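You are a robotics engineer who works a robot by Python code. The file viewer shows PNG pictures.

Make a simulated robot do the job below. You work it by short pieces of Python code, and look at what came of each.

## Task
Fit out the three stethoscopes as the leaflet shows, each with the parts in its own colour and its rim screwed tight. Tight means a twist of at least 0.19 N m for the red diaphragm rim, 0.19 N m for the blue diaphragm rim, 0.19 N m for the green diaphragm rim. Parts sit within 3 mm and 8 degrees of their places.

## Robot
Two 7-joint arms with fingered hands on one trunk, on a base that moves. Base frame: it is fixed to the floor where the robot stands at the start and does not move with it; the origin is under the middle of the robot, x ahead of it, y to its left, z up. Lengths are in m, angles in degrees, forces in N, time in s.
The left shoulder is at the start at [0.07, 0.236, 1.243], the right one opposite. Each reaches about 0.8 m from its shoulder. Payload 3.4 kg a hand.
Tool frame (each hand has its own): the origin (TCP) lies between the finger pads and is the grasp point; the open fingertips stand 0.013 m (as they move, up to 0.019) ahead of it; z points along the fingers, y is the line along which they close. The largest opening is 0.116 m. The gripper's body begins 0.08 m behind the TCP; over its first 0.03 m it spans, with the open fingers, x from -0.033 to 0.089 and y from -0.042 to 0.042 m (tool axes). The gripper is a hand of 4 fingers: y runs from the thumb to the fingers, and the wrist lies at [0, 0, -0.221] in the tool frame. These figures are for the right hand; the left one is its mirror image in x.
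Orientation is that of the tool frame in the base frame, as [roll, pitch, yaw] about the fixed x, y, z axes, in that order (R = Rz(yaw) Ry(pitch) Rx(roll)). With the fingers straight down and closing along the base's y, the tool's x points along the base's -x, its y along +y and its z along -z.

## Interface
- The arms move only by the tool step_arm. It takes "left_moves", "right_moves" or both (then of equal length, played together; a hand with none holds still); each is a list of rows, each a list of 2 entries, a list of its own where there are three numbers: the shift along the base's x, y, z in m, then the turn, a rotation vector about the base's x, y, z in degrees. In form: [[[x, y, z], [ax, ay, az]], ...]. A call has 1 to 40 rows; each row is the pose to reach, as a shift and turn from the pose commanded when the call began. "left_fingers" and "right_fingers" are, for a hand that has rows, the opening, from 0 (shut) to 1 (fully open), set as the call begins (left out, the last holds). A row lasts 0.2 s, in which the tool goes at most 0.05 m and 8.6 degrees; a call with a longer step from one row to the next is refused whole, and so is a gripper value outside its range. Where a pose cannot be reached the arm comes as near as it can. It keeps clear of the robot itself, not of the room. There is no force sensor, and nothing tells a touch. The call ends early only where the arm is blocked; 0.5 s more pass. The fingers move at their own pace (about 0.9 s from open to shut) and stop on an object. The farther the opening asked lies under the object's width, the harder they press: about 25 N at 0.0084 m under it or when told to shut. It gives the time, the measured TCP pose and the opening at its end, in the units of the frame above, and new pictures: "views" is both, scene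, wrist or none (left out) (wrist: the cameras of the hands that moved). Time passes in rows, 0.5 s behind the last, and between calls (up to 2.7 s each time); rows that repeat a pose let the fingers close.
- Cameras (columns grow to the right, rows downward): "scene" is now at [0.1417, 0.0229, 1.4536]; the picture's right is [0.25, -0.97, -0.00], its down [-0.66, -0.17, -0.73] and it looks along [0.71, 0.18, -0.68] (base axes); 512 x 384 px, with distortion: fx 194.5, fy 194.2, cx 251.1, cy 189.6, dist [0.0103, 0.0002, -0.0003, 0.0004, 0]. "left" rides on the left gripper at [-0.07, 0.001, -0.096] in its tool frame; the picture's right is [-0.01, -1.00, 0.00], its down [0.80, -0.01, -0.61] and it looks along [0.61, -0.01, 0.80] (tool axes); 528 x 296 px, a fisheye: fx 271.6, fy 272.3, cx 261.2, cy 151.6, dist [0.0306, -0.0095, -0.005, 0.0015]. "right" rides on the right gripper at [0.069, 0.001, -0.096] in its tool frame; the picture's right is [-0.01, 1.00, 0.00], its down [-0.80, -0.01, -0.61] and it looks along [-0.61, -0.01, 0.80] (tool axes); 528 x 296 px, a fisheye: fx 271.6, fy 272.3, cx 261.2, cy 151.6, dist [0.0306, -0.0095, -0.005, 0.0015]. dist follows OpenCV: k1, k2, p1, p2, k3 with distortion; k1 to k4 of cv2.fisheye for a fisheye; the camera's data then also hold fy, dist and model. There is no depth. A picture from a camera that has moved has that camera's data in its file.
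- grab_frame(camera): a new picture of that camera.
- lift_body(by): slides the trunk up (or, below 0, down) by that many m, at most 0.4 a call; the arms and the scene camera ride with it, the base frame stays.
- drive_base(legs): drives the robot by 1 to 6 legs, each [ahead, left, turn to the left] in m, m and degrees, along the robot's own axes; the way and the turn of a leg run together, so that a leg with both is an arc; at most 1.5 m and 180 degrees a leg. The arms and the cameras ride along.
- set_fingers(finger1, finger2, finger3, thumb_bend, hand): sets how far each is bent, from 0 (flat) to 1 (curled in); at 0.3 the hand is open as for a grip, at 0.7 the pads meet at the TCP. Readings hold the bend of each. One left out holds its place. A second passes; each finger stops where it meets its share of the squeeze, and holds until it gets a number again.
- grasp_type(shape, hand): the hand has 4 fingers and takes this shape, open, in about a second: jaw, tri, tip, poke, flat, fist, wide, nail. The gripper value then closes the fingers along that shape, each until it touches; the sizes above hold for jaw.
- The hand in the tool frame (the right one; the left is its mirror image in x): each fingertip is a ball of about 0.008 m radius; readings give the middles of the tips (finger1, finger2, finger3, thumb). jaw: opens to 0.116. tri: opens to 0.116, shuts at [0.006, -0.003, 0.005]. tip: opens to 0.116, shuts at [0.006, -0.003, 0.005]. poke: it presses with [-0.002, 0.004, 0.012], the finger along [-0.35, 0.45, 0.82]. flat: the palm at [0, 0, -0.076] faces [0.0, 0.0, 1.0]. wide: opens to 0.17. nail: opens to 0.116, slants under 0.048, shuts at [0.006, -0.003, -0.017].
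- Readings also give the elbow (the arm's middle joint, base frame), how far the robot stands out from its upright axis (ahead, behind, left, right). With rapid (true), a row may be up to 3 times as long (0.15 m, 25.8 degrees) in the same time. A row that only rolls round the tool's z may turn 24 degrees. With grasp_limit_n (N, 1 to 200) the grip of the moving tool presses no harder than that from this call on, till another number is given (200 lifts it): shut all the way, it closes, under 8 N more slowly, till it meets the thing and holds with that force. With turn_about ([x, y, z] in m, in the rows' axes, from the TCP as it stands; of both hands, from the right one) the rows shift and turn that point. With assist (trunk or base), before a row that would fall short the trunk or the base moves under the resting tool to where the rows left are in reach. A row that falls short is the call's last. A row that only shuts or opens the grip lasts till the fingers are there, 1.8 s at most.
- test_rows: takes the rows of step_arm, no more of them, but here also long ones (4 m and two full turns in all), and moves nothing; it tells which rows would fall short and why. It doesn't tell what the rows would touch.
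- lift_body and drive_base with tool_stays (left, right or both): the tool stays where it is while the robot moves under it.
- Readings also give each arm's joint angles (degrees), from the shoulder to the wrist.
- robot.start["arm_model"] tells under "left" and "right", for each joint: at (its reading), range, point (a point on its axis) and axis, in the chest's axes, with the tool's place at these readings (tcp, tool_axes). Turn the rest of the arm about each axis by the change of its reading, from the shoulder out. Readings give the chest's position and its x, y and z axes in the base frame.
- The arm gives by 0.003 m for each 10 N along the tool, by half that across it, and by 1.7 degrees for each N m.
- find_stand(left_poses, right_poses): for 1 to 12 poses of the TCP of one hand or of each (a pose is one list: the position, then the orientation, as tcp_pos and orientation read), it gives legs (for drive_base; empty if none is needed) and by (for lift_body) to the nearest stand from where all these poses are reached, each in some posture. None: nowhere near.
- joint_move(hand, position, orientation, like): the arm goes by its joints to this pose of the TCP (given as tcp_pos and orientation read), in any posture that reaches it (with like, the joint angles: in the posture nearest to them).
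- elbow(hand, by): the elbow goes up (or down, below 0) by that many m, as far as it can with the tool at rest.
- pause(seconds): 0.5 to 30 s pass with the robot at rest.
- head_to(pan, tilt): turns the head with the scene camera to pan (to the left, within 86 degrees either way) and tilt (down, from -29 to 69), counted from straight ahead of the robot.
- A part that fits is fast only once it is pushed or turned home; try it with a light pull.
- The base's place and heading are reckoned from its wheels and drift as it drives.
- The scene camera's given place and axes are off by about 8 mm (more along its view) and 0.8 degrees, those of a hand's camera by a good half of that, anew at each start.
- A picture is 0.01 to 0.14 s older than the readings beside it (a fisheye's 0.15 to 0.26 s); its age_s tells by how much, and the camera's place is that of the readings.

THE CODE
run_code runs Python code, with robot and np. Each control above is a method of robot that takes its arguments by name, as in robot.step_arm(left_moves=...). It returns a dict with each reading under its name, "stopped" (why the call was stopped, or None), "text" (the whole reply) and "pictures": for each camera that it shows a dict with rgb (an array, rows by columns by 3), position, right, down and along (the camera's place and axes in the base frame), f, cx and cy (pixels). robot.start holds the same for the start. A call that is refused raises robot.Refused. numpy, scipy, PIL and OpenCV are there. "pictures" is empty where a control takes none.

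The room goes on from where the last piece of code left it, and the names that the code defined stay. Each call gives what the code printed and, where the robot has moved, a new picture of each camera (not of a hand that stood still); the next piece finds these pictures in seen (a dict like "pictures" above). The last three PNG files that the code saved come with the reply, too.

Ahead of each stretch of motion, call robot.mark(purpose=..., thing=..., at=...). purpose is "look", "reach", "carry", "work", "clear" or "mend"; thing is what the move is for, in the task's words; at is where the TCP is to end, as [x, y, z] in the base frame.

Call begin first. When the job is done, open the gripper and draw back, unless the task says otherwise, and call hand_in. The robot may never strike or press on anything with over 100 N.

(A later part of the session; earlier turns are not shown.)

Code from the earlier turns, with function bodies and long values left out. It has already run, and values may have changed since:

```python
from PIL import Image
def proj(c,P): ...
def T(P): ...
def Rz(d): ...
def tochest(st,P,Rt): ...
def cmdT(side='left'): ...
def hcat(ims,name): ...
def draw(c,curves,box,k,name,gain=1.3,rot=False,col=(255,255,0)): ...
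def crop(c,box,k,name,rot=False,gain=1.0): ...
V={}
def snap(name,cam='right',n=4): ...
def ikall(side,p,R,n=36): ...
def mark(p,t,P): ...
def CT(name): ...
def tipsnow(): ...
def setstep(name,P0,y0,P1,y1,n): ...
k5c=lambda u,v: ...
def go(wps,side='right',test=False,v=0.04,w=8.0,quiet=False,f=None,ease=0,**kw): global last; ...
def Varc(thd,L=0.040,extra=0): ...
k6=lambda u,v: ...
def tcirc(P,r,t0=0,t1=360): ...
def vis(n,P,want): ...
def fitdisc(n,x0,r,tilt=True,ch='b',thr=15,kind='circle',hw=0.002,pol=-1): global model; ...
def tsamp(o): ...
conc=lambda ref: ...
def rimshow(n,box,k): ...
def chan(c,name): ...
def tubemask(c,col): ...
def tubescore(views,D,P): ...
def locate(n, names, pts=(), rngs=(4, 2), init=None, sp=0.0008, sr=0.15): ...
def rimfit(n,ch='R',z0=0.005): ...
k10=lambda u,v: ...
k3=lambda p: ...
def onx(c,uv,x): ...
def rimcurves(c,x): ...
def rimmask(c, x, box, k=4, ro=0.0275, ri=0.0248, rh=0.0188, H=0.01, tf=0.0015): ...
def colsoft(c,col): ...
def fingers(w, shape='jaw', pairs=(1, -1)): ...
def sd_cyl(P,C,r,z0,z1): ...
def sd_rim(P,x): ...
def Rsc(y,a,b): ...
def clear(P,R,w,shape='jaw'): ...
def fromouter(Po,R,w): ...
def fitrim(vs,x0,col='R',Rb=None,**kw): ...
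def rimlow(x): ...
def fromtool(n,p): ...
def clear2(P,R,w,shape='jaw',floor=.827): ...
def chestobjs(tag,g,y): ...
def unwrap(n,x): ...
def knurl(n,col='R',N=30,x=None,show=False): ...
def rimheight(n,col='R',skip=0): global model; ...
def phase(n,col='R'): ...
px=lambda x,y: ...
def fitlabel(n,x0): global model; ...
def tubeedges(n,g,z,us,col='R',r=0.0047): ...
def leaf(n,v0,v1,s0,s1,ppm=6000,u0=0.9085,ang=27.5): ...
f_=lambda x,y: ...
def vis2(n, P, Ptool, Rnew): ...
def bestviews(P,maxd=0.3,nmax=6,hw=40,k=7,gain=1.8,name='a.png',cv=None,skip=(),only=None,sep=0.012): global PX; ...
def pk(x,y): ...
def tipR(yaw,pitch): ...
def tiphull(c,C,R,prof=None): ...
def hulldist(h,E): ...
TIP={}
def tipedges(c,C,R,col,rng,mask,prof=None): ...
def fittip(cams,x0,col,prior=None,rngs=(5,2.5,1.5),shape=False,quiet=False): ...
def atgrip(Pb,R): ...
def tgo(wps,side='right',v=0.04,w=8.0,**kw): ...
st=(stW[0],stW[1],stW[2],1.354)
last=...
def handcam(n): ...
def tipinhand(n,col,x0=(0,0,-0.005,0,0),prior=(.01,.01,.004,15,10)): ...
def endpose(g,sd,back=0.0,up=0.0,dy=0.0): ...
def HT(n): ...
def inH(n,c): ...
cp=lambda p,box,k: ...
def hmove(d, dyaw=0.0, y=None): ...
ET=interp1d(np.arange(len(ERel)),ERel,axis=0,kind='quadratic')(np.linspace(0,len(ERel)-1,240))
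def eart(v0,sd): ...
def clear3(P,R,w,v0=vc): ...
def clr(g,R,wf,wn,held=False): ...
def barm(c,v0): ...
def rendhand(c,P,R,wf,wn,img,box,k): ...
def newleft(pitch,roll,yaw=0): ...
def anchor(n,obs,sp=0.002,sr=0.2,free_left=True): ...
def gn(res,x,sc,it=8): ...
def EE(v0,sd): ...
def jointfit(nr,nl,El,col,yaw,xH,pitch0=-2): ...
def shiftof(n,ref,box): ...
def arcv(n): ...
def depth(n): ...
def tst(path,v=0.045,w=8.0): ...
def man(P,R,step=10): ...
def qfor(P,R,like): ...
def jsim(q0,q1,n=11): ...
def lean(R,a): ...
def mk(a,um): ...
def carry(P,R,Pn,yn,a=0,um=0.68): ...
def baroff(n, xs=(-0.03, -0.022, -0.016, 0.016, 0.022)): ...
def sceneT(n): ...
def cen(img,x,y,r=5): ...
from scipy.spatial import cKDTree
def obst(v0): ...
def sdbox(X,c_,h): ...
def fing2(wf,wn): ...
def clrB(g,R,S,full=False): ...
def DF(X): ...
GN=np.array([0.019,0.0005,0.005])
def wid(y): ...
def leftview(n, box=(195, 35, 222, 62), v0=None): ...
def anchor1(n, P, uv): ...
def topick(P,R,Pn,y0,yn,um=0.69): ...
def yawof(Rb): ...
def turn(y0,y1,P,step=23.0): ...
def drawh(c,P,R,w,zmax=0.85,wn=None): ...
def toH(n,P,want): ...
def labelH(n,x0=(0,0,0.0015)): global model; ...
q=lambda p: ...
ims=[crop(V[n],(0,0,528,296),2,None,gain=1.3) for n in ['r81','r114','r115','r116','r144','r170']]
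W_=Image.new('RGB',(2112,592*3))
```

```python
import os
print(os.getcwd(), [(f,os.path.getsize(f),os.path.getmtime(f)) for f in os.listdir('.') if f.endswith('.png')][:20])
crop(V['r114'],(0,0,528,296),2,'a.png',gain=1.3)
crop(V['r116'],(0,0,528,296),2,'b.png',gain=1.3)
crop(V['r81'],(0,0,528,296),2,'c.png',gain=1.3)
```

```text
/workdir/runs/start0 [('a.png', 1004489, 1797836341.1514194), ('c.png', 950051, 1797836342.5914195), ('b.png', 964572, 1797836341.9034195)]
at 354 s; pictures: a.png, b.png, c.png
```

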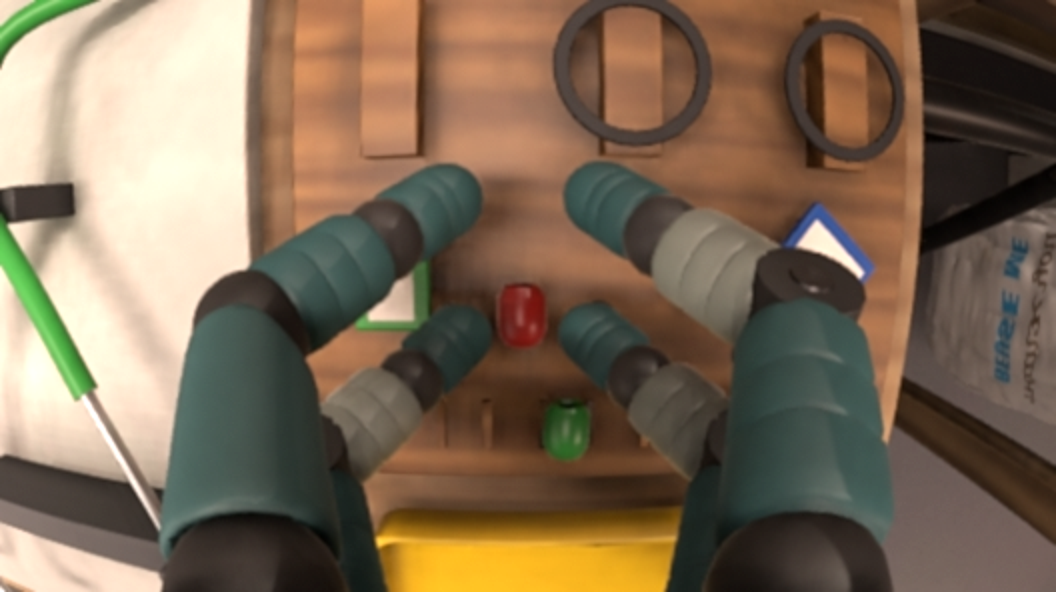

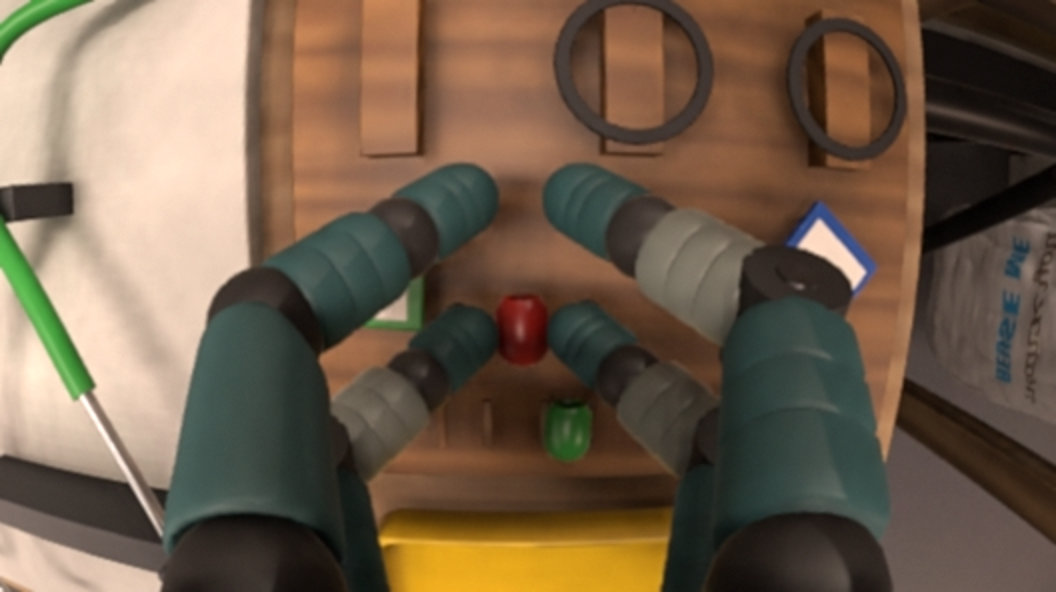

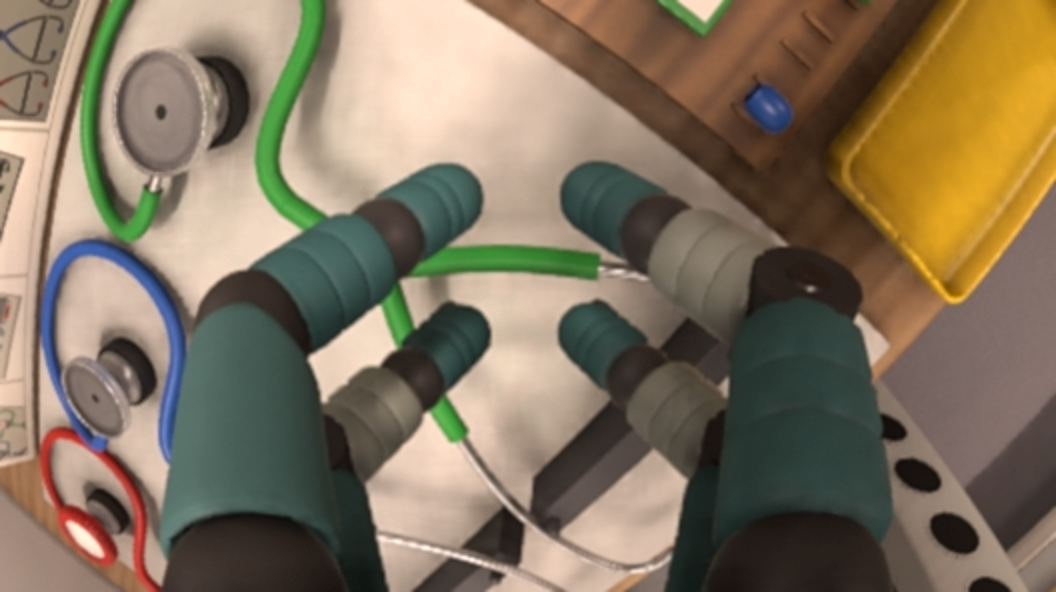

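```python
print([ (j['range']) for j in (robot.start['arm_model']['right']['joints'] if 'joints' in robot.start['arm_model']['right'] else [])] or robot.start['arm_model']['right'])
GP=GN
def man2(g,y,tl,a=0,step=20):
    R=lean(Rsc(y,0,tl),a);p,R_=tochest(st,atgrip(g,R),R);o=[s for s in ikall('right',p,R_,np.arange(-180,180,step)) if s[2].min()>0 and s[0][5]<0]
    print(np.round(g,3),y,tl)
    for q,E,mg,ph in o: print('  ph',round(ph),np.round(q),'margin',round(mg.min()),'elbow',np.round(Rz(33.3)@E+[st[0],st[1],st[3]],2))
for g,y,tl in [((0.6286,-0.1452,0.8375),0,-27),((0.6334,-0.3053,0.8375),0,-27),((0.745,-0.1595,0.845),0,-14),((0.535,0.1448+0.02,0.8672),90,-14),((0.535,0.1448-0.02,0.8672),-90,-14),((0.535,-0.0237+0.02,0.8672),90,-14),((0.535,-0.0237-0.02,0.8672),-90,-14)]:
    man2(g,y,tl)
```

```text
{'at': [-24.46, 139.89, 41.32, 122.53, -48.78, 71.73, 144.46], 'range': [[-66.0, 170.0], [-23.0, 147.0], [-147.0, 147.0], [2.0, 144.0], [-164.0, 164.0], [-115.0, 115.0], [-172.0, 172.0]], 'point': [[0.0667, -0.1692, 0.0003], [0.0667, -0.2361, 0.0003], [0.0925, -0.289, 0.0574], [0.1774, -0.3979, 0.1931], [0.2523, -0.3307, 0.1812], [0.3669, -0.1713, 0.1175], [0.3672, -0.1712, 0.0625]], 'axis': [[0.0, -1.0, 0.0], [-0.9113, 0.0, 0.4117], [0.3149, -0.6443, 0.697], [-0.4025, 0.5744, 0.7128], [0.5554, 0.7722, -0.3087], [-0.8126, 0.5829, -0.004], [0.0062, 0.0019, -1.0]], 'slides': [False, False, False, False, False, False, False], 'tcp': [0.3683, -0.1709, -0.1039], 'tool_axes': [[-1.0, 0.002, -0.0062], [0.0019, 1.0, 0.0019], [0.0062, 0.0019, -1.0]]}
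[ 0.629 -0.145  0.838] 0 -27
  ph -140 [  78.   80. -141.   94.  108.  -48.  121.] margin 6 elbow [ 0.61 -0.24  1.32]
  ph -120 [-16.  79. -35.  94.  92. -62. 124.] margin 48 elbow [ 0.57 -0.27  1.28]
  ph -120 [164. 101. 145.  94.  92. -62. 124.] margin 2 elbow [ 0.57 -0.27  1.28]
  ph -100 [-33.  65.  -5.  94.  78. -76. 122.] margin 33 elbow [ 0.52 -0.28  1.24]
  ph -80 [-33.  49.   7.  94.  64. -89. 118.] margin 26 elbow [ 0.47 -0.26  1.19]
  ph -60 [ -28.   35.   17.   94.   49. -100.  110.] margin 15 elbow [ 0.44 -0.23  1.15]
  ph -40 [ -22.   21.   27.   94.   32. -109.  100.] margin 6 elbow [ 0.42 -0.18  1.11]
  ph -20 [ -13.    8.   38.   94.   12. -115.   86.] margin 0 elbow [ 0.41 -0.12  1.09]
  ph 20 [  10.  -11.   66.   94.  -29. -111.   56.] margin 4 elbow [0.45 0.01 1.09]
  ph 40 [  25.  -15.   82.   94.  -46. -102.   45.] margin 8 elbow [0.49 0.05 1.11]
  ph 60 [ 41. -15.  99.  94. -62. -91.  37.] margin 8 elbow [0.54 0.08 1.15]
  ph 80 [ 56. -11. 116.  94. -76. -78.  32.] margin 12 elbow [0.59 0.09 1.19]
  ph 100 [ 69.  -2. 130.  94. -90. -64.  30.] margin 17 elbow [0.63 0.08 1.24]
  ph 120 [  79.    9.  143.   94. -105.  -51.   32.] margin 4 elbow [0.67 0.04 1.28]
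[ 0.633 -0.305  0.838] 0 -27
  ph -140 [-48.  81. -11.  72. 109. -59.  92.] margin 18 elbow [ 0.55 -0.28  1.3 ]
  ph -120 [-50.  68.   7.  72.  91. -70.  94.] margin 16 elbow [ 0.51 -0.29  1.27]
  ph -100 [-44.  56.  17.  72.  75. -81.  92.] margin 22 elbow [ 0.48 -0.29  1.23]
  ph -80 [-37.  45.  27.  72.  59. -91.  88.] margin 24 elbow [ 0.45 -0.27  1.19]
  ph -60 [ -28.   35.   38.   72.   41. -100.   81.] margin 15 elbow [ 0.44 -0.24  1.15]
  ph -60 [ 152.  145. -142.   72.   41. -100.   81.] margin 2 elbow [ 0.44 -0.24  1.15]
  ph -40 [ -19.   26.   49.   72.   22. -106.   71.] margin 9 elbow [ 0.44 -0.2   1.12]
  ph -20 [  -8.   18.   60.   72.    2. -108.   59.] margin 7 elbow [ 0.46 -0.15  1.1 ]
  ph 0 [   4.   14.   73.   72.  -18. -107.   48.] margin 8 elbow [ 0.49 -0.11  1.1 ]
  ph 20 [  16.   11.   86.   72.  -37. -102.   38.] margin 13 elbow [ 0.53 -0.08  1.1 ]
  ph 40 [ 29.  12.  99.  72. -55. -94.  30.] margin 21 elbow [ 0.57 -0.05  1.12]
  ph 60 [ 41.  15. 112.  72. -71. -84.  25.] margin 31 elbow [ 0.6  -0.04  1.15]
  ph 80 [ 52.  21. 124.  72. -87. -73.  22.] margin 23 elbow [ 0.64 -0.05  1.19]
  ph 100 [  63.   29.  136.   72. -104.  -62.   24.] margin 11 elbow [ 0.66 -0.07  1.23]
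  ph 120 [  72.   39.  146.   72. -124.  -51.   29.] margin 1 elbow [ 0.67 -0.1   1.27]
[ 0.745 -0.16   0.845] 0 -14
  ph -140 [  85.   76. -145.   81.  113.  -44.  114.] margin 2 elbow [ 0.63 -0.22  1.32]
  ph -120 [ 19.  80. -64.  81.  95. -56. 118.] margin 54 elbow [ 0.59 -0.25  1.29]
  ph -100 [-15.  69. -17.  81.  79. -68. 117.] margin 47 elbow [ 0.55 -0.26  1.25]
  ph -80 [-19.  56.   1.  81.  65. -80. 113.] margin 35 elbow [ 0.52 -0.25  1.2 ]
  ph -60 [-16.  42.  14.  81.  49. -91. 106.] margin 24 elbow [ 0.5  -0.22  1.16]
  ph -40 [-11.  29.  25.  81.  33. -99.  97.] margin 16 elbow [ 0.48 -0.18  1.12]
  ph -20 [  -3.   18.   37.   81.   15. -104.   85.] margin 11 elbow [ 0.48 -0.13  1.1 ]
  ph 0 [   6.    8.   49.   81.   -4. -105.   73.] margin 10 elbow [ 0.49 -0.07  1.09]
  ph 20 [  18.    0.   63.   81.  -23. -102.   60.] margin 13 elbow [ 0.51 -0.02  1.1 ]
  ph 40 [ 31.  -4.  79.  81. -40. -96.  50.] margin 19 elbow [0.54 0.02 1.12]
  ph 60 [ 44.  -5.  94.  81. -56. -86.  41.] margin 18 elbow [0.58 0.05 1.16]
  ph 80 [ 58.  -2. 110.  81. -71. -75.  36.] margin 21 elbow [0.62 0.06 1.2 ]
  ph 100 [ 70.   4. 124.  81. -86. -63.  33.] margin 23 elbow [0.65 0.05 1.25]
  ph 120 [  80.   13.  138.   81. -102.  -51.   34.] margin 9 elbow [0.67 0.02 1.29]
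[0.535 0.165 0.867] 90 -14
  ph -120 [  87.   16. -140.  109.   77.  -54.  130.] margin 7 elbow [0.67 0.05 1.32]
  ph -100 [  73.   27. -124.  109.   67.  -69.  125.] margin 23 elbow [ 0.67 -0.01  1.27]
  ph -80 [  55.   34. -105.  109.   56.  -83.  117.] margin 32 elbow [ 0.65 -0.05  1.21]
  ph -60 [ 34.  35. -82. 109.  44. -95. 108.] margin 20 elbow [ 0.61 -0.09  1.16]
  ph -40 [  15.   30.  -61.  109.   29. -104.   95.] margin 11 elbow [ 0.55 -0.1   1.12]
  ph -20 [   0.   20.  -44.  109.   12. -109.   80.] margin 6 elbow [ 0.48 -0.1   1.09]
  ph 0 [ -10.    6.  -31.  109.   -6. -110.   63.] margin 5 elbow [ 0.41 -0.07  1.08]
  ph 20 [ -17.   -9.  -21.  109.  -24. -106.   48.] margin 9 elbow [ 0.34 -0.04  1.09]
[0.535 0.125 0.867] -90 -14
  ph -100 [  69.   51. -128.  125.   30.  -48.  -46.] margin 19 elbow [ 0.67 -0.12  1.27]
  ph -80 [ 39.  58. -96. 125.  31. -56. -65.] margin 19 elbow [ 0.62 -0.17  1.22]
  ph -60 [  7.  54. -61. 125.  28. -65. -82.] margin 19 elbow [ 0.56 -0.2   1.18]
  ph -40 [-14.  42. -38. 125.  24. -72. -98.] margin 19 elbow [ 0.48 -0.21  1.14]
  ph -40 [166. 138. 142. 125.  24. -72. -98.] margin 4 elbow [ 0.48 -0.21  1.14]
  ph -20 [ -25.   26.  -23.  125.   17.  -78. -114.] margin 19 elbow [ 0.41 -0.19  1.12]
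  ph 0 [ -31.    9.  -14.  125.    9.  -82. -131.] margin 19 elbow [ 0.34 -0.14  1.11]
  ph 20 [ -35.  -10.   -6.  125.    1.  -83. -148.] margin 13 elbow [ 0.28 -0.08  1.12]
[ 0.535 -0.004  0.867] 90 -14
  ph -100 [  56.   66. -120.  129.   40.  -71.  115.] margin 15 elbow [ 0.63 -0.19  1.27]
  ph -80 [  7.  67. -67. 129.  33. -82. 101.] margin 15 elbow [ 0.57 -0.24  1.23]
  ph -60 [-23.  55. -34. 129.  24. -90.  85.] margin 15 elbow [ 0.5  -0.25  1.19]
  ph -60 [157. 125. 146. 129.  24. -90.  85.] margin 1 elbow [ 0.5  -0.25  1.19]
  ph -40 [-35.  38. -18. 129.  13. -96.  69.] margin 15 elbow [ 0.42 -0.24  1.16]
  ph -20 [-40.  20.  -9. 129.   1. -98.  52.] margin 15 elbow [ 0.35 -0.2   1.14]
  ph 0 [-41.   1.  -1. 129. -11. -96.  35.] margin 15 elbow [ 0.29 -0.14  1.13]
  ph 20 [-41. -18.   6. 129. -23. -91.  18.] margin 5 elbow [ 0.25 -0.06  1.14]
[ 0.535 -0.044  0.867] -90 -14
  ph -100 [ -66.   57.    5.  132.   35.  -46. -113.] margin 0 elbow [ 0.44 -0.31  1.27]
  ph -80 [ -63.   38.    9.  132.   37.  -56. -131.] margin 3 elbow [ 0.37 -0.29  1.23]
  ph -60 [ -59.   20.   13.  132.   34.  -67. -147.] margin 7 elbow [ 0.3  -0.24  1.2 ]
  ph -40 [ -53.    2.   19.  132.   30.  -76. -162.] margin 10 elbow [ 0.26 -0.18  1.17]
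at 354 s; pictures: none, as the robot has not moved
```

```python
print(ET[::max(1,len(ET)//12)])
VB,VG=0.1448,-0.0237
def obsclr(P,R,wf,wn):
    S=fing2(wf,wn);X=P+S[:,:3]@R.T;r=S[:,3];o={}
    TT_=np.vstack([eart(v0,s_) for v0 in (VB,VG,0.3131) for s_ in (1,-1)])
    o['ear']=cKDTree(TT_).query(X)[0]-.0026-r
    o['bar']=np.min([sdbox(X,np.array([0.591,v0,0.846]),np.array([0.007,0.074,0.019])) for v0 in (VB,VG)]+[sd_cyl(X,(0.591,v0+s_*0.060),0.003,0.86,0.875) for v0 in (VB,VG) for s_ in (1,-1)],0)-r
    o['tray']=sdbox(X,np.array([0.55,-0.23,0.828]),np.array([0.05,0.11,0.010]))-r
    o['board']=X[:,2]-0.826-r
    o['stand']=np.min([sdbox(X,np.array([0.736,v_,0.832]),np.array([0.0245,0.008,0.006])) for v_ in (-0.1595,-0.2253,-0.2912)],0)-r
    o['tagG']=sdbox(X,np.array([0.6793,-0.1595,0.834]),np.array([0.014,0.009,0.008]))-r
    return {k:(round(float(v.min())*1e3,1),tuple(S[v.argmin(),4:].astype(int).tolist())) for k,v in o.items()}
TL=-27
R=Rsc(-3,0,TL);print(obsclr(atgrip([0.6286,-0.1452,0.8377],R),R,0.0165,0.0165))
R2=Rsc(0,0,-14)
for u_ in (0.74,0.748): print(obsclr(atgrip([u_,-0.1595,0.845],R2),R2,0.003,0.0138))
P,R0_=cmdT('right');Pn=atgrip([0.6286,-0.1452,0.857],R)
path=[(P,R0_),(P+[0,0,0.012],R0_,0.012),(P+[0,-0.02,0.032],R0_,0.03),(np.array([0.68,0.0,0.93]),Rsc(-1,0,TL)),(Pn+[0.015,0.04,0.04],R),(Pn+[0,0.005,0.010],R),(Pn,R)]
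print(Pn,tst(path))
```

```text
[[0.5349 0.0368 0.8672]
 [0.5352 0.0477 0.8672]
 [0.5366 0.0567 0.8672]
 [0.5413 0.0631 0.8672]
 [0.5479 0.0671 0.8672]
 [0.5561 0.0686 0.8672]
 [0.566  0.0692 0.8672]
 [0.578  0.0688 0.8672]
 [0.5905 0.0677 0.8672]
 [0.6059 0.064  0.8672]
 [0.6229 0.0577 0.8672]
 [0.6373 0.0504 0.8672]]
{'ear': (13.6, (-1, -1)), 'bar': (11.5, (-1, -1)), 'tray': (5.5, (-1, 1)), 'board': (0.2, (1, 1)), 'stand': (67.1, (1, 1)), 'tagG': (23.6, (1, 1))}
{'ear': (76.6, (-1, -1)), 'bar': (108.3, (-1, -1)), 'tray': (95.7, (-1, 1)), 'board': (7.5, (1, 1)), 'stand': (1.5, (1, 1)), 'tagG': (4.4, (-1, 1))}
{'ear': (82.5, (-1, -1)), 'bar': (115.8, (-1, -1)), 'tray': (103.7, (-1, 1)), 'board': (7.5, (1, 1)), 'stand': (1.5, (1, 1)), 'tagG': (11.1, (-1, 1))}
[ 0.614  -0.1439  0.8701] (12, 'every row is in reach')
at 354 s; pictures: scene
```

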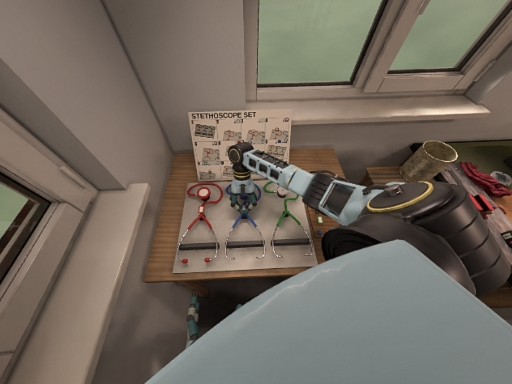

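```python
P,R0_=cmdT('right')
mark('clear','blue tag',P+[0,-0.003,0.022])
tgo([(P,R0_),(P+[0,0,0.003],R0_),(P+[0,-0.003,0.022],R0_,0.02)],f=0.026/0.116,grasp_limit_n=10,quiet=True)
c=snap('r179')
mark('reach','blue ear tip',Pn)
path=[(P+[-0.008,-0.04,0.036],R0_),(np.array([0.68,0.0,0.93]),Rsc(-1,0,TL)),(Pn+[0.015,0.04,0.04],R),(Pn+[0,0.005,0.010],R),(Pn,R)]
tgo(path,v=0.045,ease=1)
c=snap('r180');x=fittip([CT('r180')],TIP['B1'][:5],'B',prior=[.01,.01,.0003,10,1])
RH,pH=HT('r180');print('pads',pH,'tip in H',np.round(RH.T@(x[:3]-pH)*1e3,1),'hand yaw',np.degrees(np.arctan2(RH[1,0],RH[0,0])))
draw(CT('r180'),[tiphull(CT('r180'),x[:3],tipR(*x[3:5]))],(170,40,360,200),5,'a.png',1.4)
crop(V['r179'],(150,10,380,200),4,'b.png',gain=1.3)
```

```text
t 358.2 stopped None tcpT [ 0.6132 -0.1435  0.8702] err mm [-0.8  0.4  0.1] rot err [ 0.01  0.2  -0.1 ] w 0.0247 q [-40.1, 60.8, 6.5, 98.1, 76.1, -81.1, 124.9] elb [ 0.4999 -0.2845  1.2331] chest [0.23   0.1072 1.3536]
tip [ 628.7 -144.5  833.8] [-2.99  0.85  1.    1.  ] [48] med 0.2
pads [ 0.6289 -0.1449  0.8562] tip in H [ -0.1   0.3 -22.4] hand yaw -3.0076321243018014
at 358 s; pictures: scene, right, a.png, b.png
```

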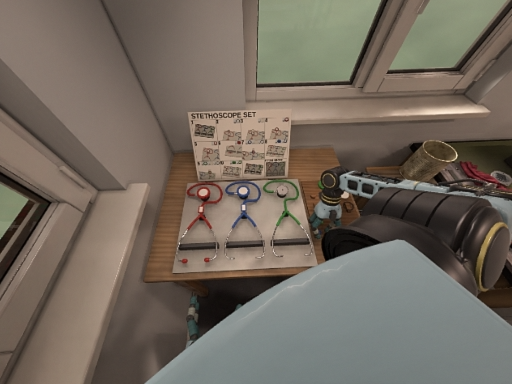

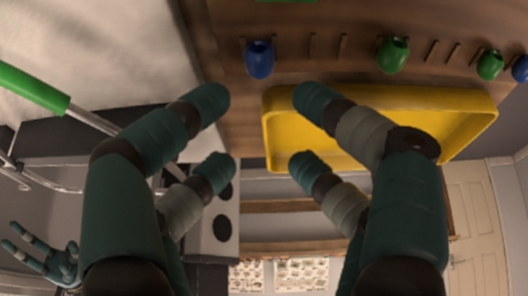

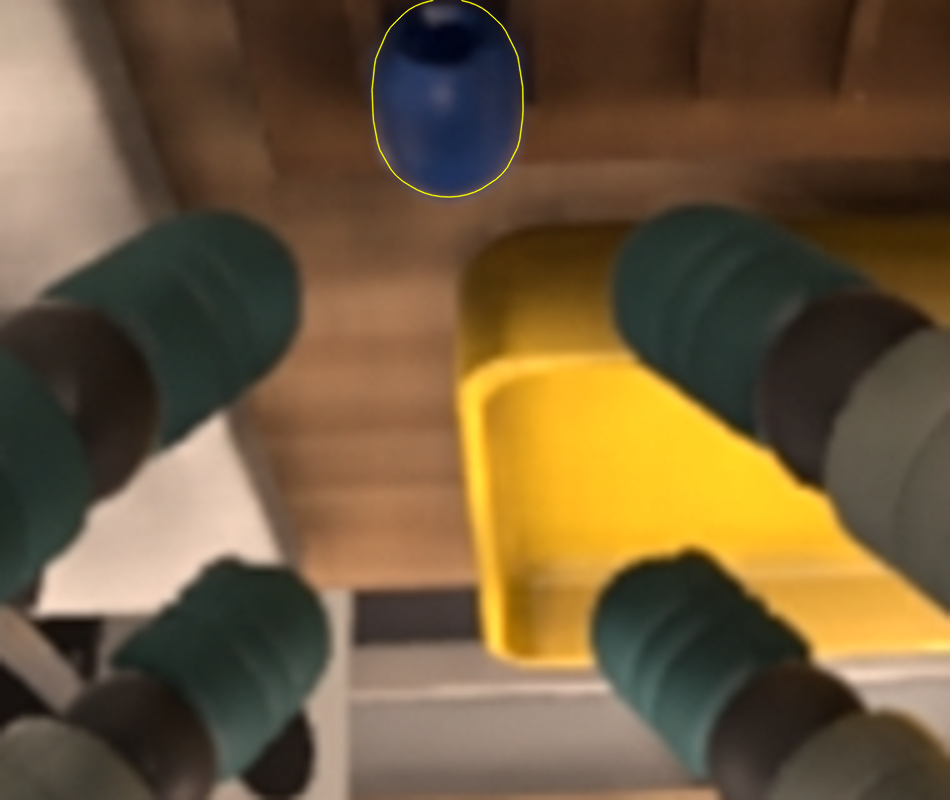

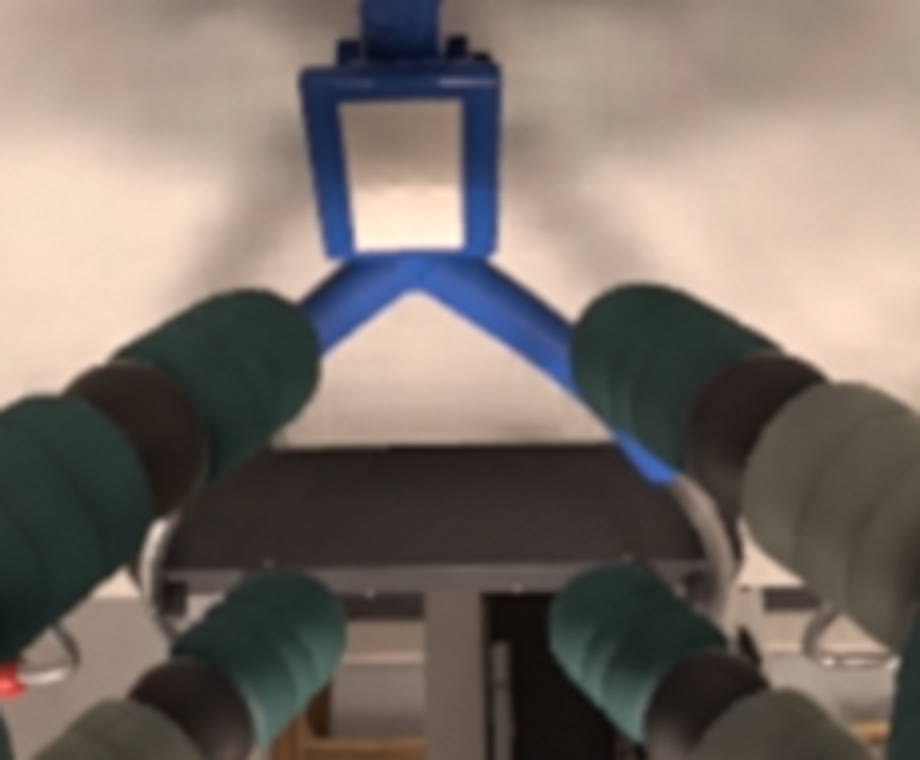

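```python
Pd,Rd=toH('r180',x[:3],[0.0005,0,-0.0043]);P,_=cmdT('right')
mark('reach','blue ear tip',Pd)
tgo([(P+(Pd-P)*0.55,Rd),(Pd,Rd)],v=0.012,f=0.0175/0.116,ease=1)
c=snap('r181');x1=fittip([CT('r181')],x[:5],'B',prior=[.01,.01,.0003,10,1])
RH,pH=HT('r181');print('pads',pH,'tip in H',np.round(RH.T@(x1[:3]-pH)*1e3,1))
x2=fittip([CT('r180'),CT('r181')],x[:5],'B',prior=[.01,.01,.005,10,1]);print(np.round(RH.T@(x2[:3]-pH)*1e3,1),last['right_fingertips'])
draw(CT('r181'),[tiphull(CT('r181'),x1[:3],tipR(*x1[3:5]))],(190,30,340,160),6,'a.png',1.5)
```

```text
t 359.1 stopped None tcpT [ 0.6138 -0.1437  0.8523] err mm [ 0.4 -0.1  0.3] rot err [ 0.1   0.19 -0.15] w 0.0183 q [-35.9, 59.1, 1.9, 94.7, 74.5, -80.1, 123.6] elb [ 0.4974 -0.2774  1.2217] chest [0.2299 0.1073 1.3536]
tip [ 628.8 -145.3  833.8] [-4.19  0.87  1.    1.  ] [48] med 0.25
pads [ 0.6284 -0.1442  0.8387] tip in H [ 0.4 -1.2 -5. ]
tip [ 628.4 -144.9  833.5] [-4.57  0.89  1.    1.  ] [44, 44] med 0.6
[ 0.  -0.8 -5.2] [[0.019, 0.0174, 0.0054], [-0.0189, 0.0167, 0.0053], [-0.0192, -0.017, 0.0054], [0.0193, -0.0169, 0.0038]]
at 359 s; pictures: scene, right, a.png
```

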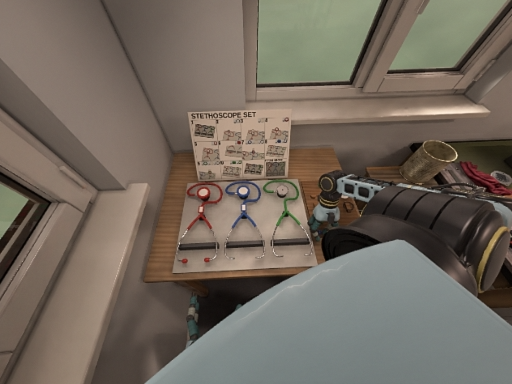

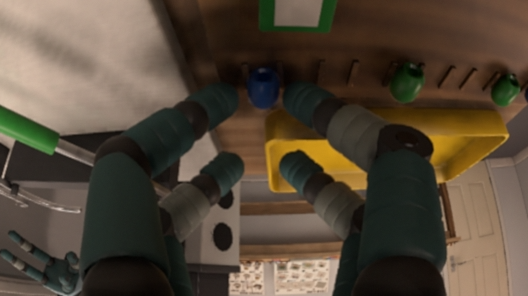

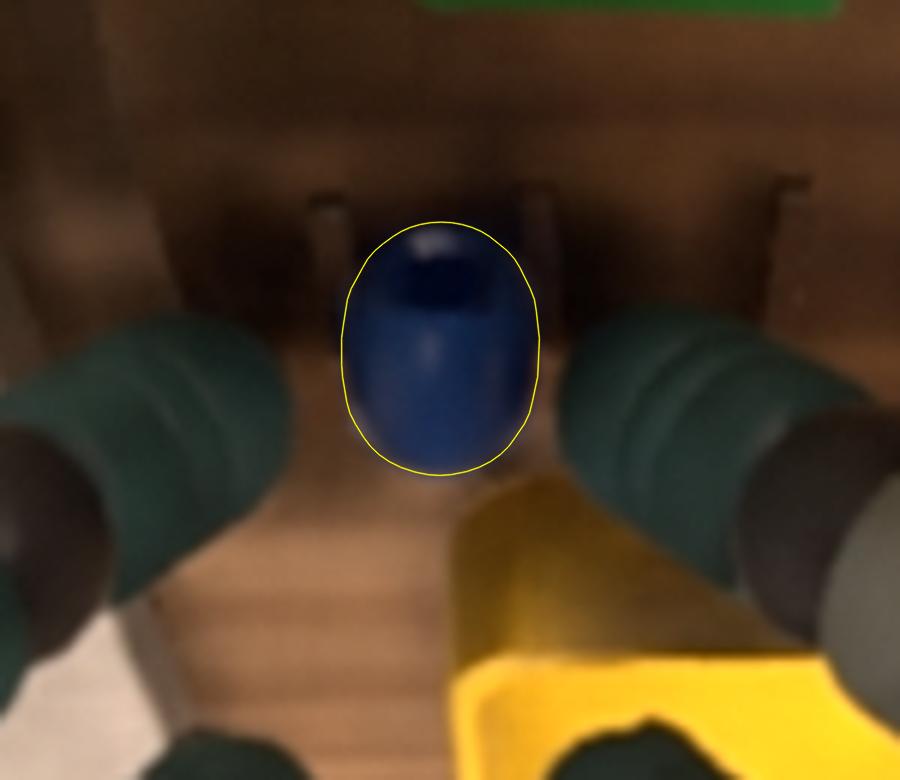

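```python
Pd,Rd=hmove([0,-0.0011,-0.0010])
mark('reach','blue ear tip',Pd)
tgo([(Pd,Rd)]*4,f=0.007/0.116,grasp_limit_n=1)
c=snap('r182',n=2);x1=fittip([CT('r182')],x1[:5],'B',prior=[.01,.01,.0003,10,1])
RH,pH=HT('r182');print('pads',pH,'tip in H',np.round(RH.T@(x1[:3]-pH)*1e3,1),last['right_fingertips'])
draw(CT('r182'),[tiphull(CT('r182'),x1[:3],tipR(*x1[3:5]))],(190,30,340,160),6,'a.png',1.5)
```

```text
t 360.0 stopped None tcpT [ 0.6133 -0.1447  0.8513] err mm [0.  0.  0.3] rot err [-0.  -0.  -0.1] w 0.0101 q [-35.7, 59.0, 1.8, 94.3, 74.4, -80.0, 123.5] elb [ 0.4981 -0.276   1.2214] chest [0.2296 0.1072 1.3536]
tip [ 628.2 -144.6  833.7] [-3.74  0.63  1.    1.  ] [34] med 0.22
pads [ 0.6277 -0.1446  0.8373] tip in H [ 0.5 -0.  -3.6] [[0.0194, 0.0133, 0.0061], [-0.0186, 0.012, 0.0048], [-0.0186, -0.0106, 0.0042], [0.0192, -0.0143, 0.0053]]
at 360 s; pictures: scene, right, a.png
```

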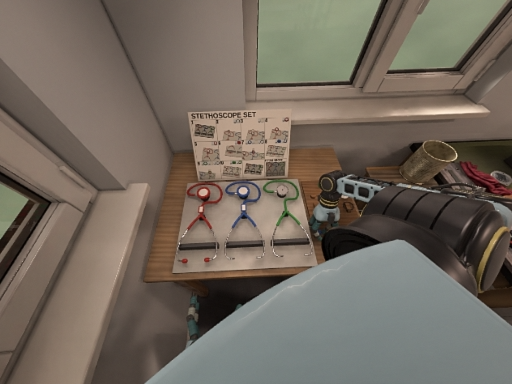

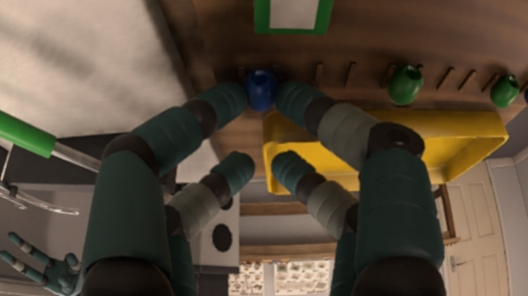

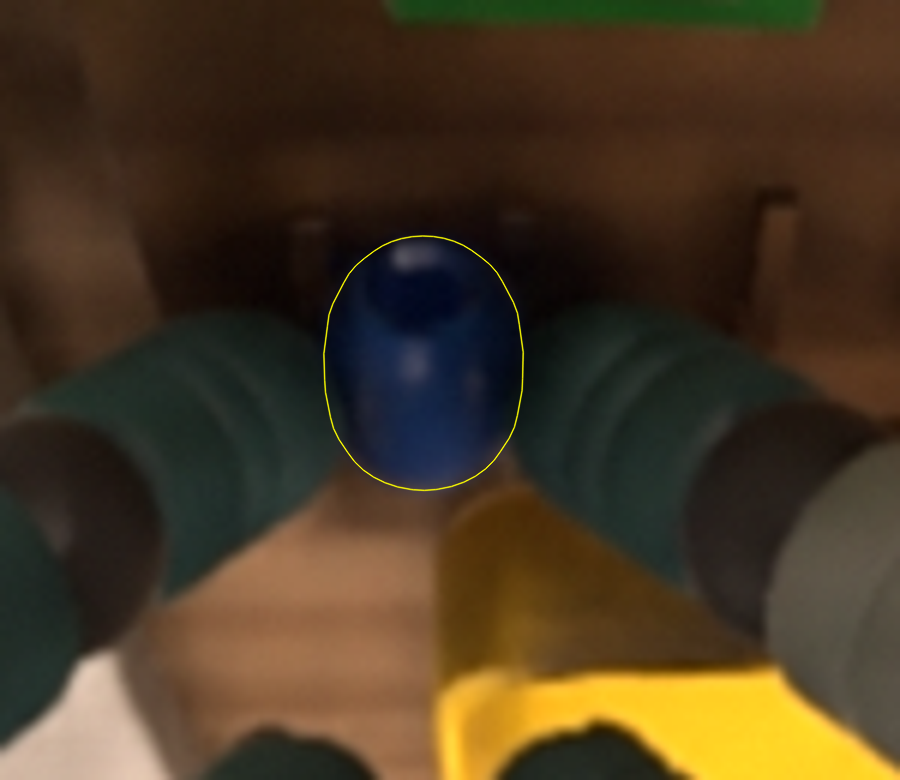

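```python
P,R=cmdT('right');g=P+R@GP;print(g)
gs=np.array([0.747,-0.1595,0.8492]);Ps=atgrip(gs,R)
mark('carry','blue ear tip',Ps)
path=[(P+[0,0,0.007],R),(P+[0.002,0,0.015],R),(P+[0.014,-0.002,0.022],R),(P+[0.040,-0.005,0.024],R),(Ps+[-0.045,0.005,0.012],R),(Ps+[-0.018,0.002,0.011],R),(Ps+[-0.003,0,0.007],R),(Ps+[0,0,0.002],R),(Ps,R)]
tgo(path,v=0.045)
c=snap('r183',n=2);RH,pH=HT('r183')
x1=fittip([CT('r183')],[gs[0],gs[1],0.845,-4,0],'B',prior=[.01,.01,.0003,10,3])
print('pads',pH,'tip in H',np.round(RH.T@(x1[:3]-pH)*1e3,1),last['right_fingertips'])
def standcurve(c,v_,z=0.838): return proj(c,np.array([[0.7115,v_-.008,z],[0.7605,v_-.008,z],[0.7605,v_+.008,z],[0.7115,v_+.008,z],[0.7115,v_-.008,z]]))
draw(CT('r183'),[tiphull(CT('r183'),x1[:3],tipR(*x1[3:5])),standcurve(CT('r183'),-0.1595)],(190,20,340,190),5,'a.png',1.5)
```

```text
[ 0.6279 -0.146   0.8379]
t 362.4 stopped None tcpT [ 0.7336 -0.1579  0.8633] err mm [1.2 0.3 1. ] rot err [ 0.09 -0.   -0.05] w 0.0101 q [0.4, 56.2, -13.1, 64.2, 71.7, -91.6, 108.8] elb [ 0.5654 -0.2186  1.1974] chest [0.2301 0.1076 1.354 ]
tip [ 748.7 -159.   845.1] [-5.13  1.08  1.    1.  ] [33] med 0.12
pads [ 0.7481 -0.159   0.8483] tip in H [ 0.6  0.1 -3.3] [[0.0194, 0.0133, 0.0061], [-0.0186, 0.012, 0.0048], [-0.0186, -0.0106, 0.0042], [0.0192, -0.0143, 0.0053]]
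at 362 s; pictures: scene, right, a.png
```

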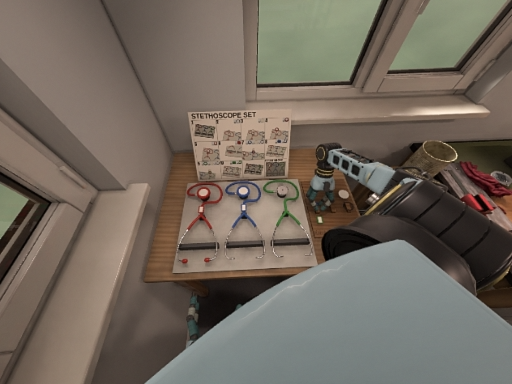

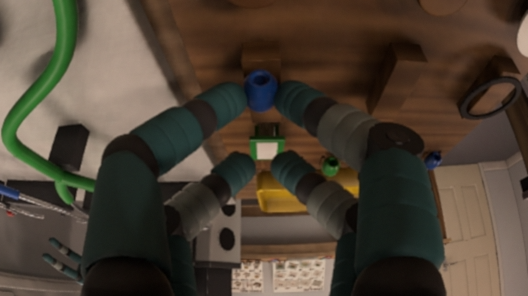

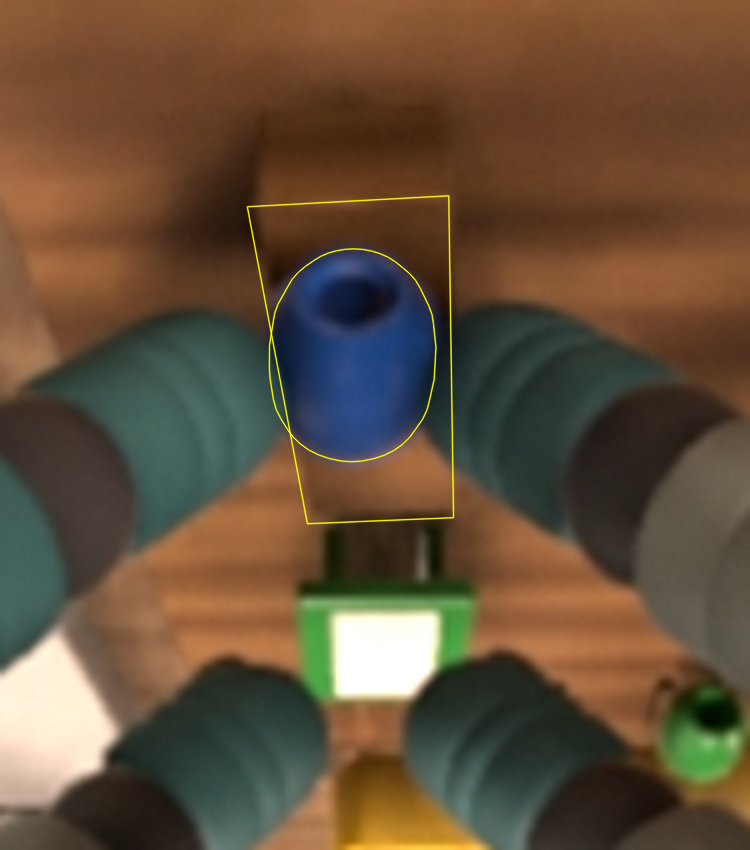

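```python
P,R=cmdT('right');g=P+R@GP
P1=P+[0,0,-0.0018]
tgo([(P1,R)],quiet=True)
c=snap('r184',n=2);xh=fittip([handcam('r184')],[0.0006,0,-0.0034,-1,0],'B',prior=[.0003,.01,.01,10,3])
TL=-14;R2=Rsc(-4,0,TL);g2=g+[-0.0022,0,-0.0050];P2=atgrip(g2,R2)
mark('reach','blue ear tip',P2)
Rm=Rsc(-3.5,0,-20.5)
print(obsclr(P2,R2,0.017,0.017))
tgo([(P1,R),(atgrip(g+[-0.001,0,-0.003],Rm),Rm),(P2,R2)],f=0.0175/0.116,grasp_limit_n=10,ease=1)
c=snap('r185');RH,pH=HT('r185')
x1=fittip([CT('r185')],[0.7487,-0.159,0.845,-4,0],'B',prior=[.01,.01,.0003,10,3])
print('pads',pH,'tip in H',np.round(RH.T@(x1[:3]-pH)*1e3,1),last['right_fingertips'])
draw(CT('r185'),[tiphull(CT('r185'),x1[:3],tipR(*x1[3:5])),standcurve(CT('r185'),-0.1595)],(190,20,340,190),5,'a.png',1.5)
```

```text
tip [ 0.6  0.4 -1.7] [-2.07  1.22  1.    1.  ] [34] med 0.12
{'ear': (77.0, (-1, -1)), 'bar': (110.8, (-1, -1)), 'tray': (99.3, (-1, 1)), 'board': (6.7, (1, 1)), 'stand': (2.1, (1, 1)), 'tagG': (8.4, (-1, 1))}
t 364.8 stopped None tcpT [ 0.7286 -0.1567  0.8535] err mm [ 0.9  1.1 -0.1] rot err [-0.01 -0.1  -0.1 ] w 0.0172 q [-20.2, 61.0, -3.3, 82.2, 70.9, -75.3, 118.8] elb [ 0.5339 -0.2596  1.2164] chest [0.2314 0.1078 1.3538]
tip [ 747.6 -158.6  845.2] [-5.47  3.89  1.    1.  ] [41] med 0.33
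pads [ 0.746  -0.1594  0.8447] tip in H [1.5 0.9 0.5] [[0.0191, 0.0166, 0.0033], [-0.0189, 0.0169, 0.0044], [-0.0187, -0.0178, 0.0051], [0.0192, -0.0171, 0.0044]]
at 365 s; pictures: scene, right, a.png
```

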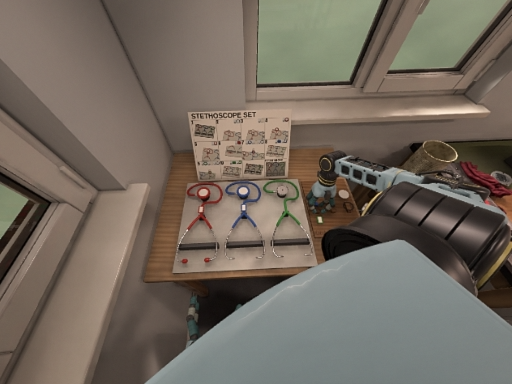

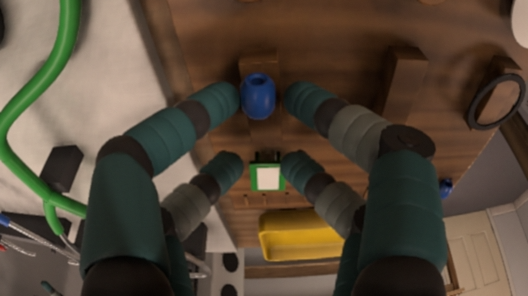

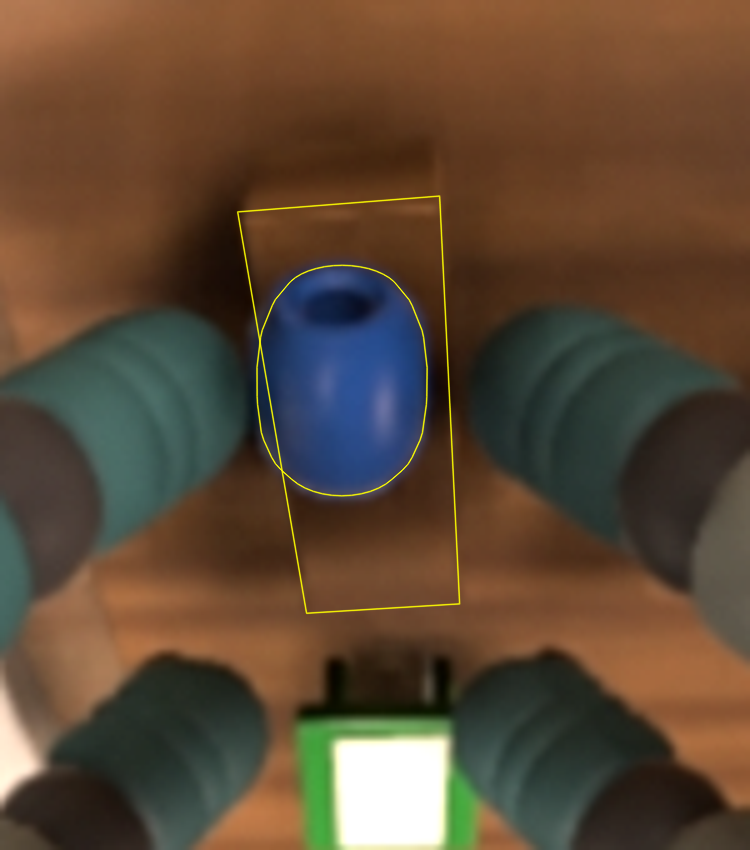

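```python
for n,tl in [('r180',-27),('r181',-27),('r182',-27),('r183',-27),('r184',-27),('r185',-14)]:
    TL=tl;RH,pH=HT(n);z0={'r180':-.022,'r181':-.005}.get(n,-.002)
    print(n,np.round(pH,4),'cmd',np.round(T(V[n]['cmd'][0])+Rz(-14.5)@V[n]['cmd'][1]@GP,4),end=' ')
    fittip([handcam(n)],[0.001,0,z0,-1,1],'B',prior=[.01,.01,.01,10,1])
TL=-14
r_=robot.grab_frame(camera='right');print(r_['text'][:700])
```

```text
r180 [ 0.6289 -0.1449  0.8562] cmd [ 0.6286 -0.1452  0.857 ] tip [  0.4   0.3 -21.9] [-0.1   0.88  1.    1.  ] [48] med 0.19
r181 [ 0.6284 -0.1442  0.8387] cmd [ 0.628  -0.1449  0.8389] tip [ 0.1 -1.2 -5.2] [-1.32  1.08  1.    1.  ] [48] med 0.28
r182 [ 0.6277 -0.1446  0.8373] cmd [ 0.6279 -0.146   0.8379] tip [ 0.1 -0.  -3.9] [-0.97  0.87  1.    1.  ] [34] med 0.24
r183 [ 0.7481 -0.159   0.8483] cmd [ 0.747  -0.1595  0.8492] tip [ 1.2  0.1 -2.7] [-2.04  0.84  1.    1.  ] [33] med 0.19
r184 [ 0.7473 -0.1588  0.8484] cmd [ 0.747  -0.1595  0.8474] tip [ 1.2  0.3 -1.3] [-2.13  0.92  1.    1.  ] [34] med 0.12
r185 [ 0.746  -0.1594  0.8447] cmd [ 0.7448 -0.1595  0.8442] tip [3.4 1.  2.8] [-0.91  1.01  1.    1.  ] [41] med 0.19
taken
at 365 s; pictures: none, as the robot has not moved
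```

```python
Pd,Rd=hmove([0,0.0009,0.0018])
mark('reach','blue ear tip',Pd)
tgo([(Pd,Rd)]*4,f=0.009/0.116,grasp_limit_n=4)
c=snap('r186');xh=fittip([handcam('r186')],[0.003,0,0,-1,0],'B',prior=[.01,.01,.01,10,3]);print(last['right_fingertips'])
draw(handcam('r186'),[tiphull(handcam('r186'),xh[:3],tipR(*xh[3:5]))],(190,40,340,170),6,'a.png',1.5)
```

```text
t 365.8 stopped None tcpT [ 0.7272 -0.1567  0.8554] err mm [-0.5  0.2 -0. ] rot err [-0.01 -0.1  -0.1 ] w 0.0102 q [-20.3, 61.1, -3.2, 82.5, 71.0, -75.5, 119.1] elb [ 0.5344 -0.26    1.2145] chest [0.2311 0.1078 1.3538]
tip [ 4.7 -0.9  4.7] [-0.84 -0.    1.    1.  ] [29] med 0.14
[[0.0186, 0.0133, 0.0043], [-0.0188, 0.008, 0.002], [-0.0191, -0.0076, 0.0022], [0.02, -0.0118, 0.0041]]
at 366 s; pictures: scene, right, a.png
```

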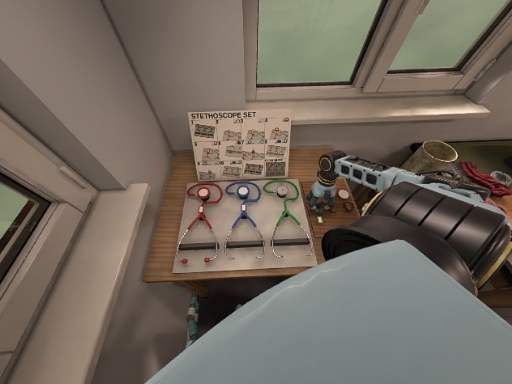

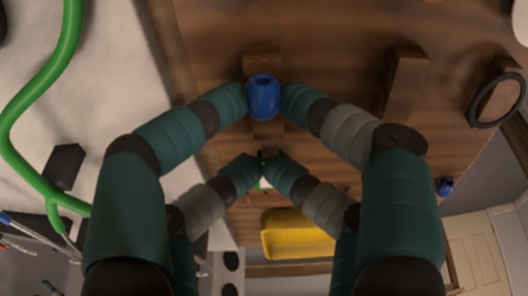

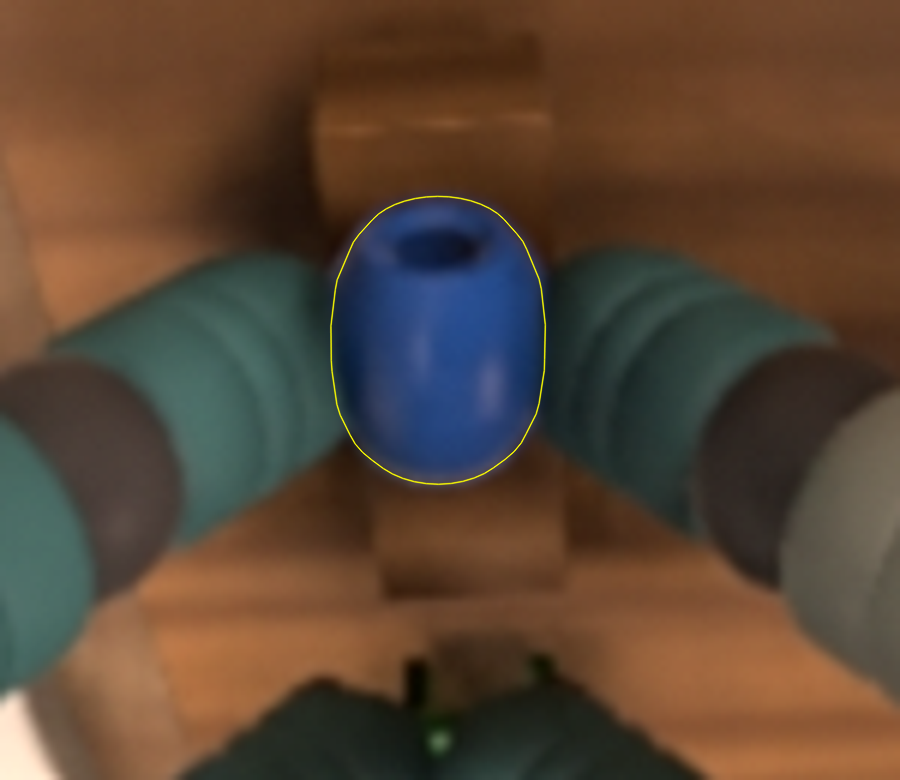

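```python
P,R=cmdT('right');Pd,Rd=hmove([0.0012,-0.0005,0.0012])
mark('mend','blue ear tip',Pd)
tgo([(P,R),(P,R),(Pd,Rd)],f=0.016/0.116,grasp_limit_n=6)
c=snap('r187');xh=fittip([handcam('r187')],[0.003,0,0,-1,0],'B',prior=[.01,.01,.01,10,1]);print(last['right_fingertips'],HT('r187')[1])
draw(handcam('r187'),[tiphull(handcam('r187'),xh[:3],tipR(*xh[3:5]))],(190,40,340,170),6,'a.png',1.5)
```

```text
t 367.2 stopped None tcpT [ 0.7279 -0.1574  0.8564] err mm [-1.   0.1 -0.2] rot err [-0.01 -0.1  -0.1 ] w 0.017 q [-20.5, 61.2, -2.9, 82.6, 71.2, -75.6, 119.1] elb [ 0.5313 -0.2607  1.2199] chest [0.2311 0.1078 1.3538]
tip [3.5 0.3 1.7] [-0.6 -0.   1.   1. ] [42] med 0.19
[[0.0195, 0.0163, 0.0044], [-0.0188, 0.0153, 0.0047], [-0.0196, -0.0149, 0.0036], [0.0189, -0.0157, 0.004]] [ 0.7461 -0.1581  0.8457]
at 367 s; pictures: scene, right, a.png
```

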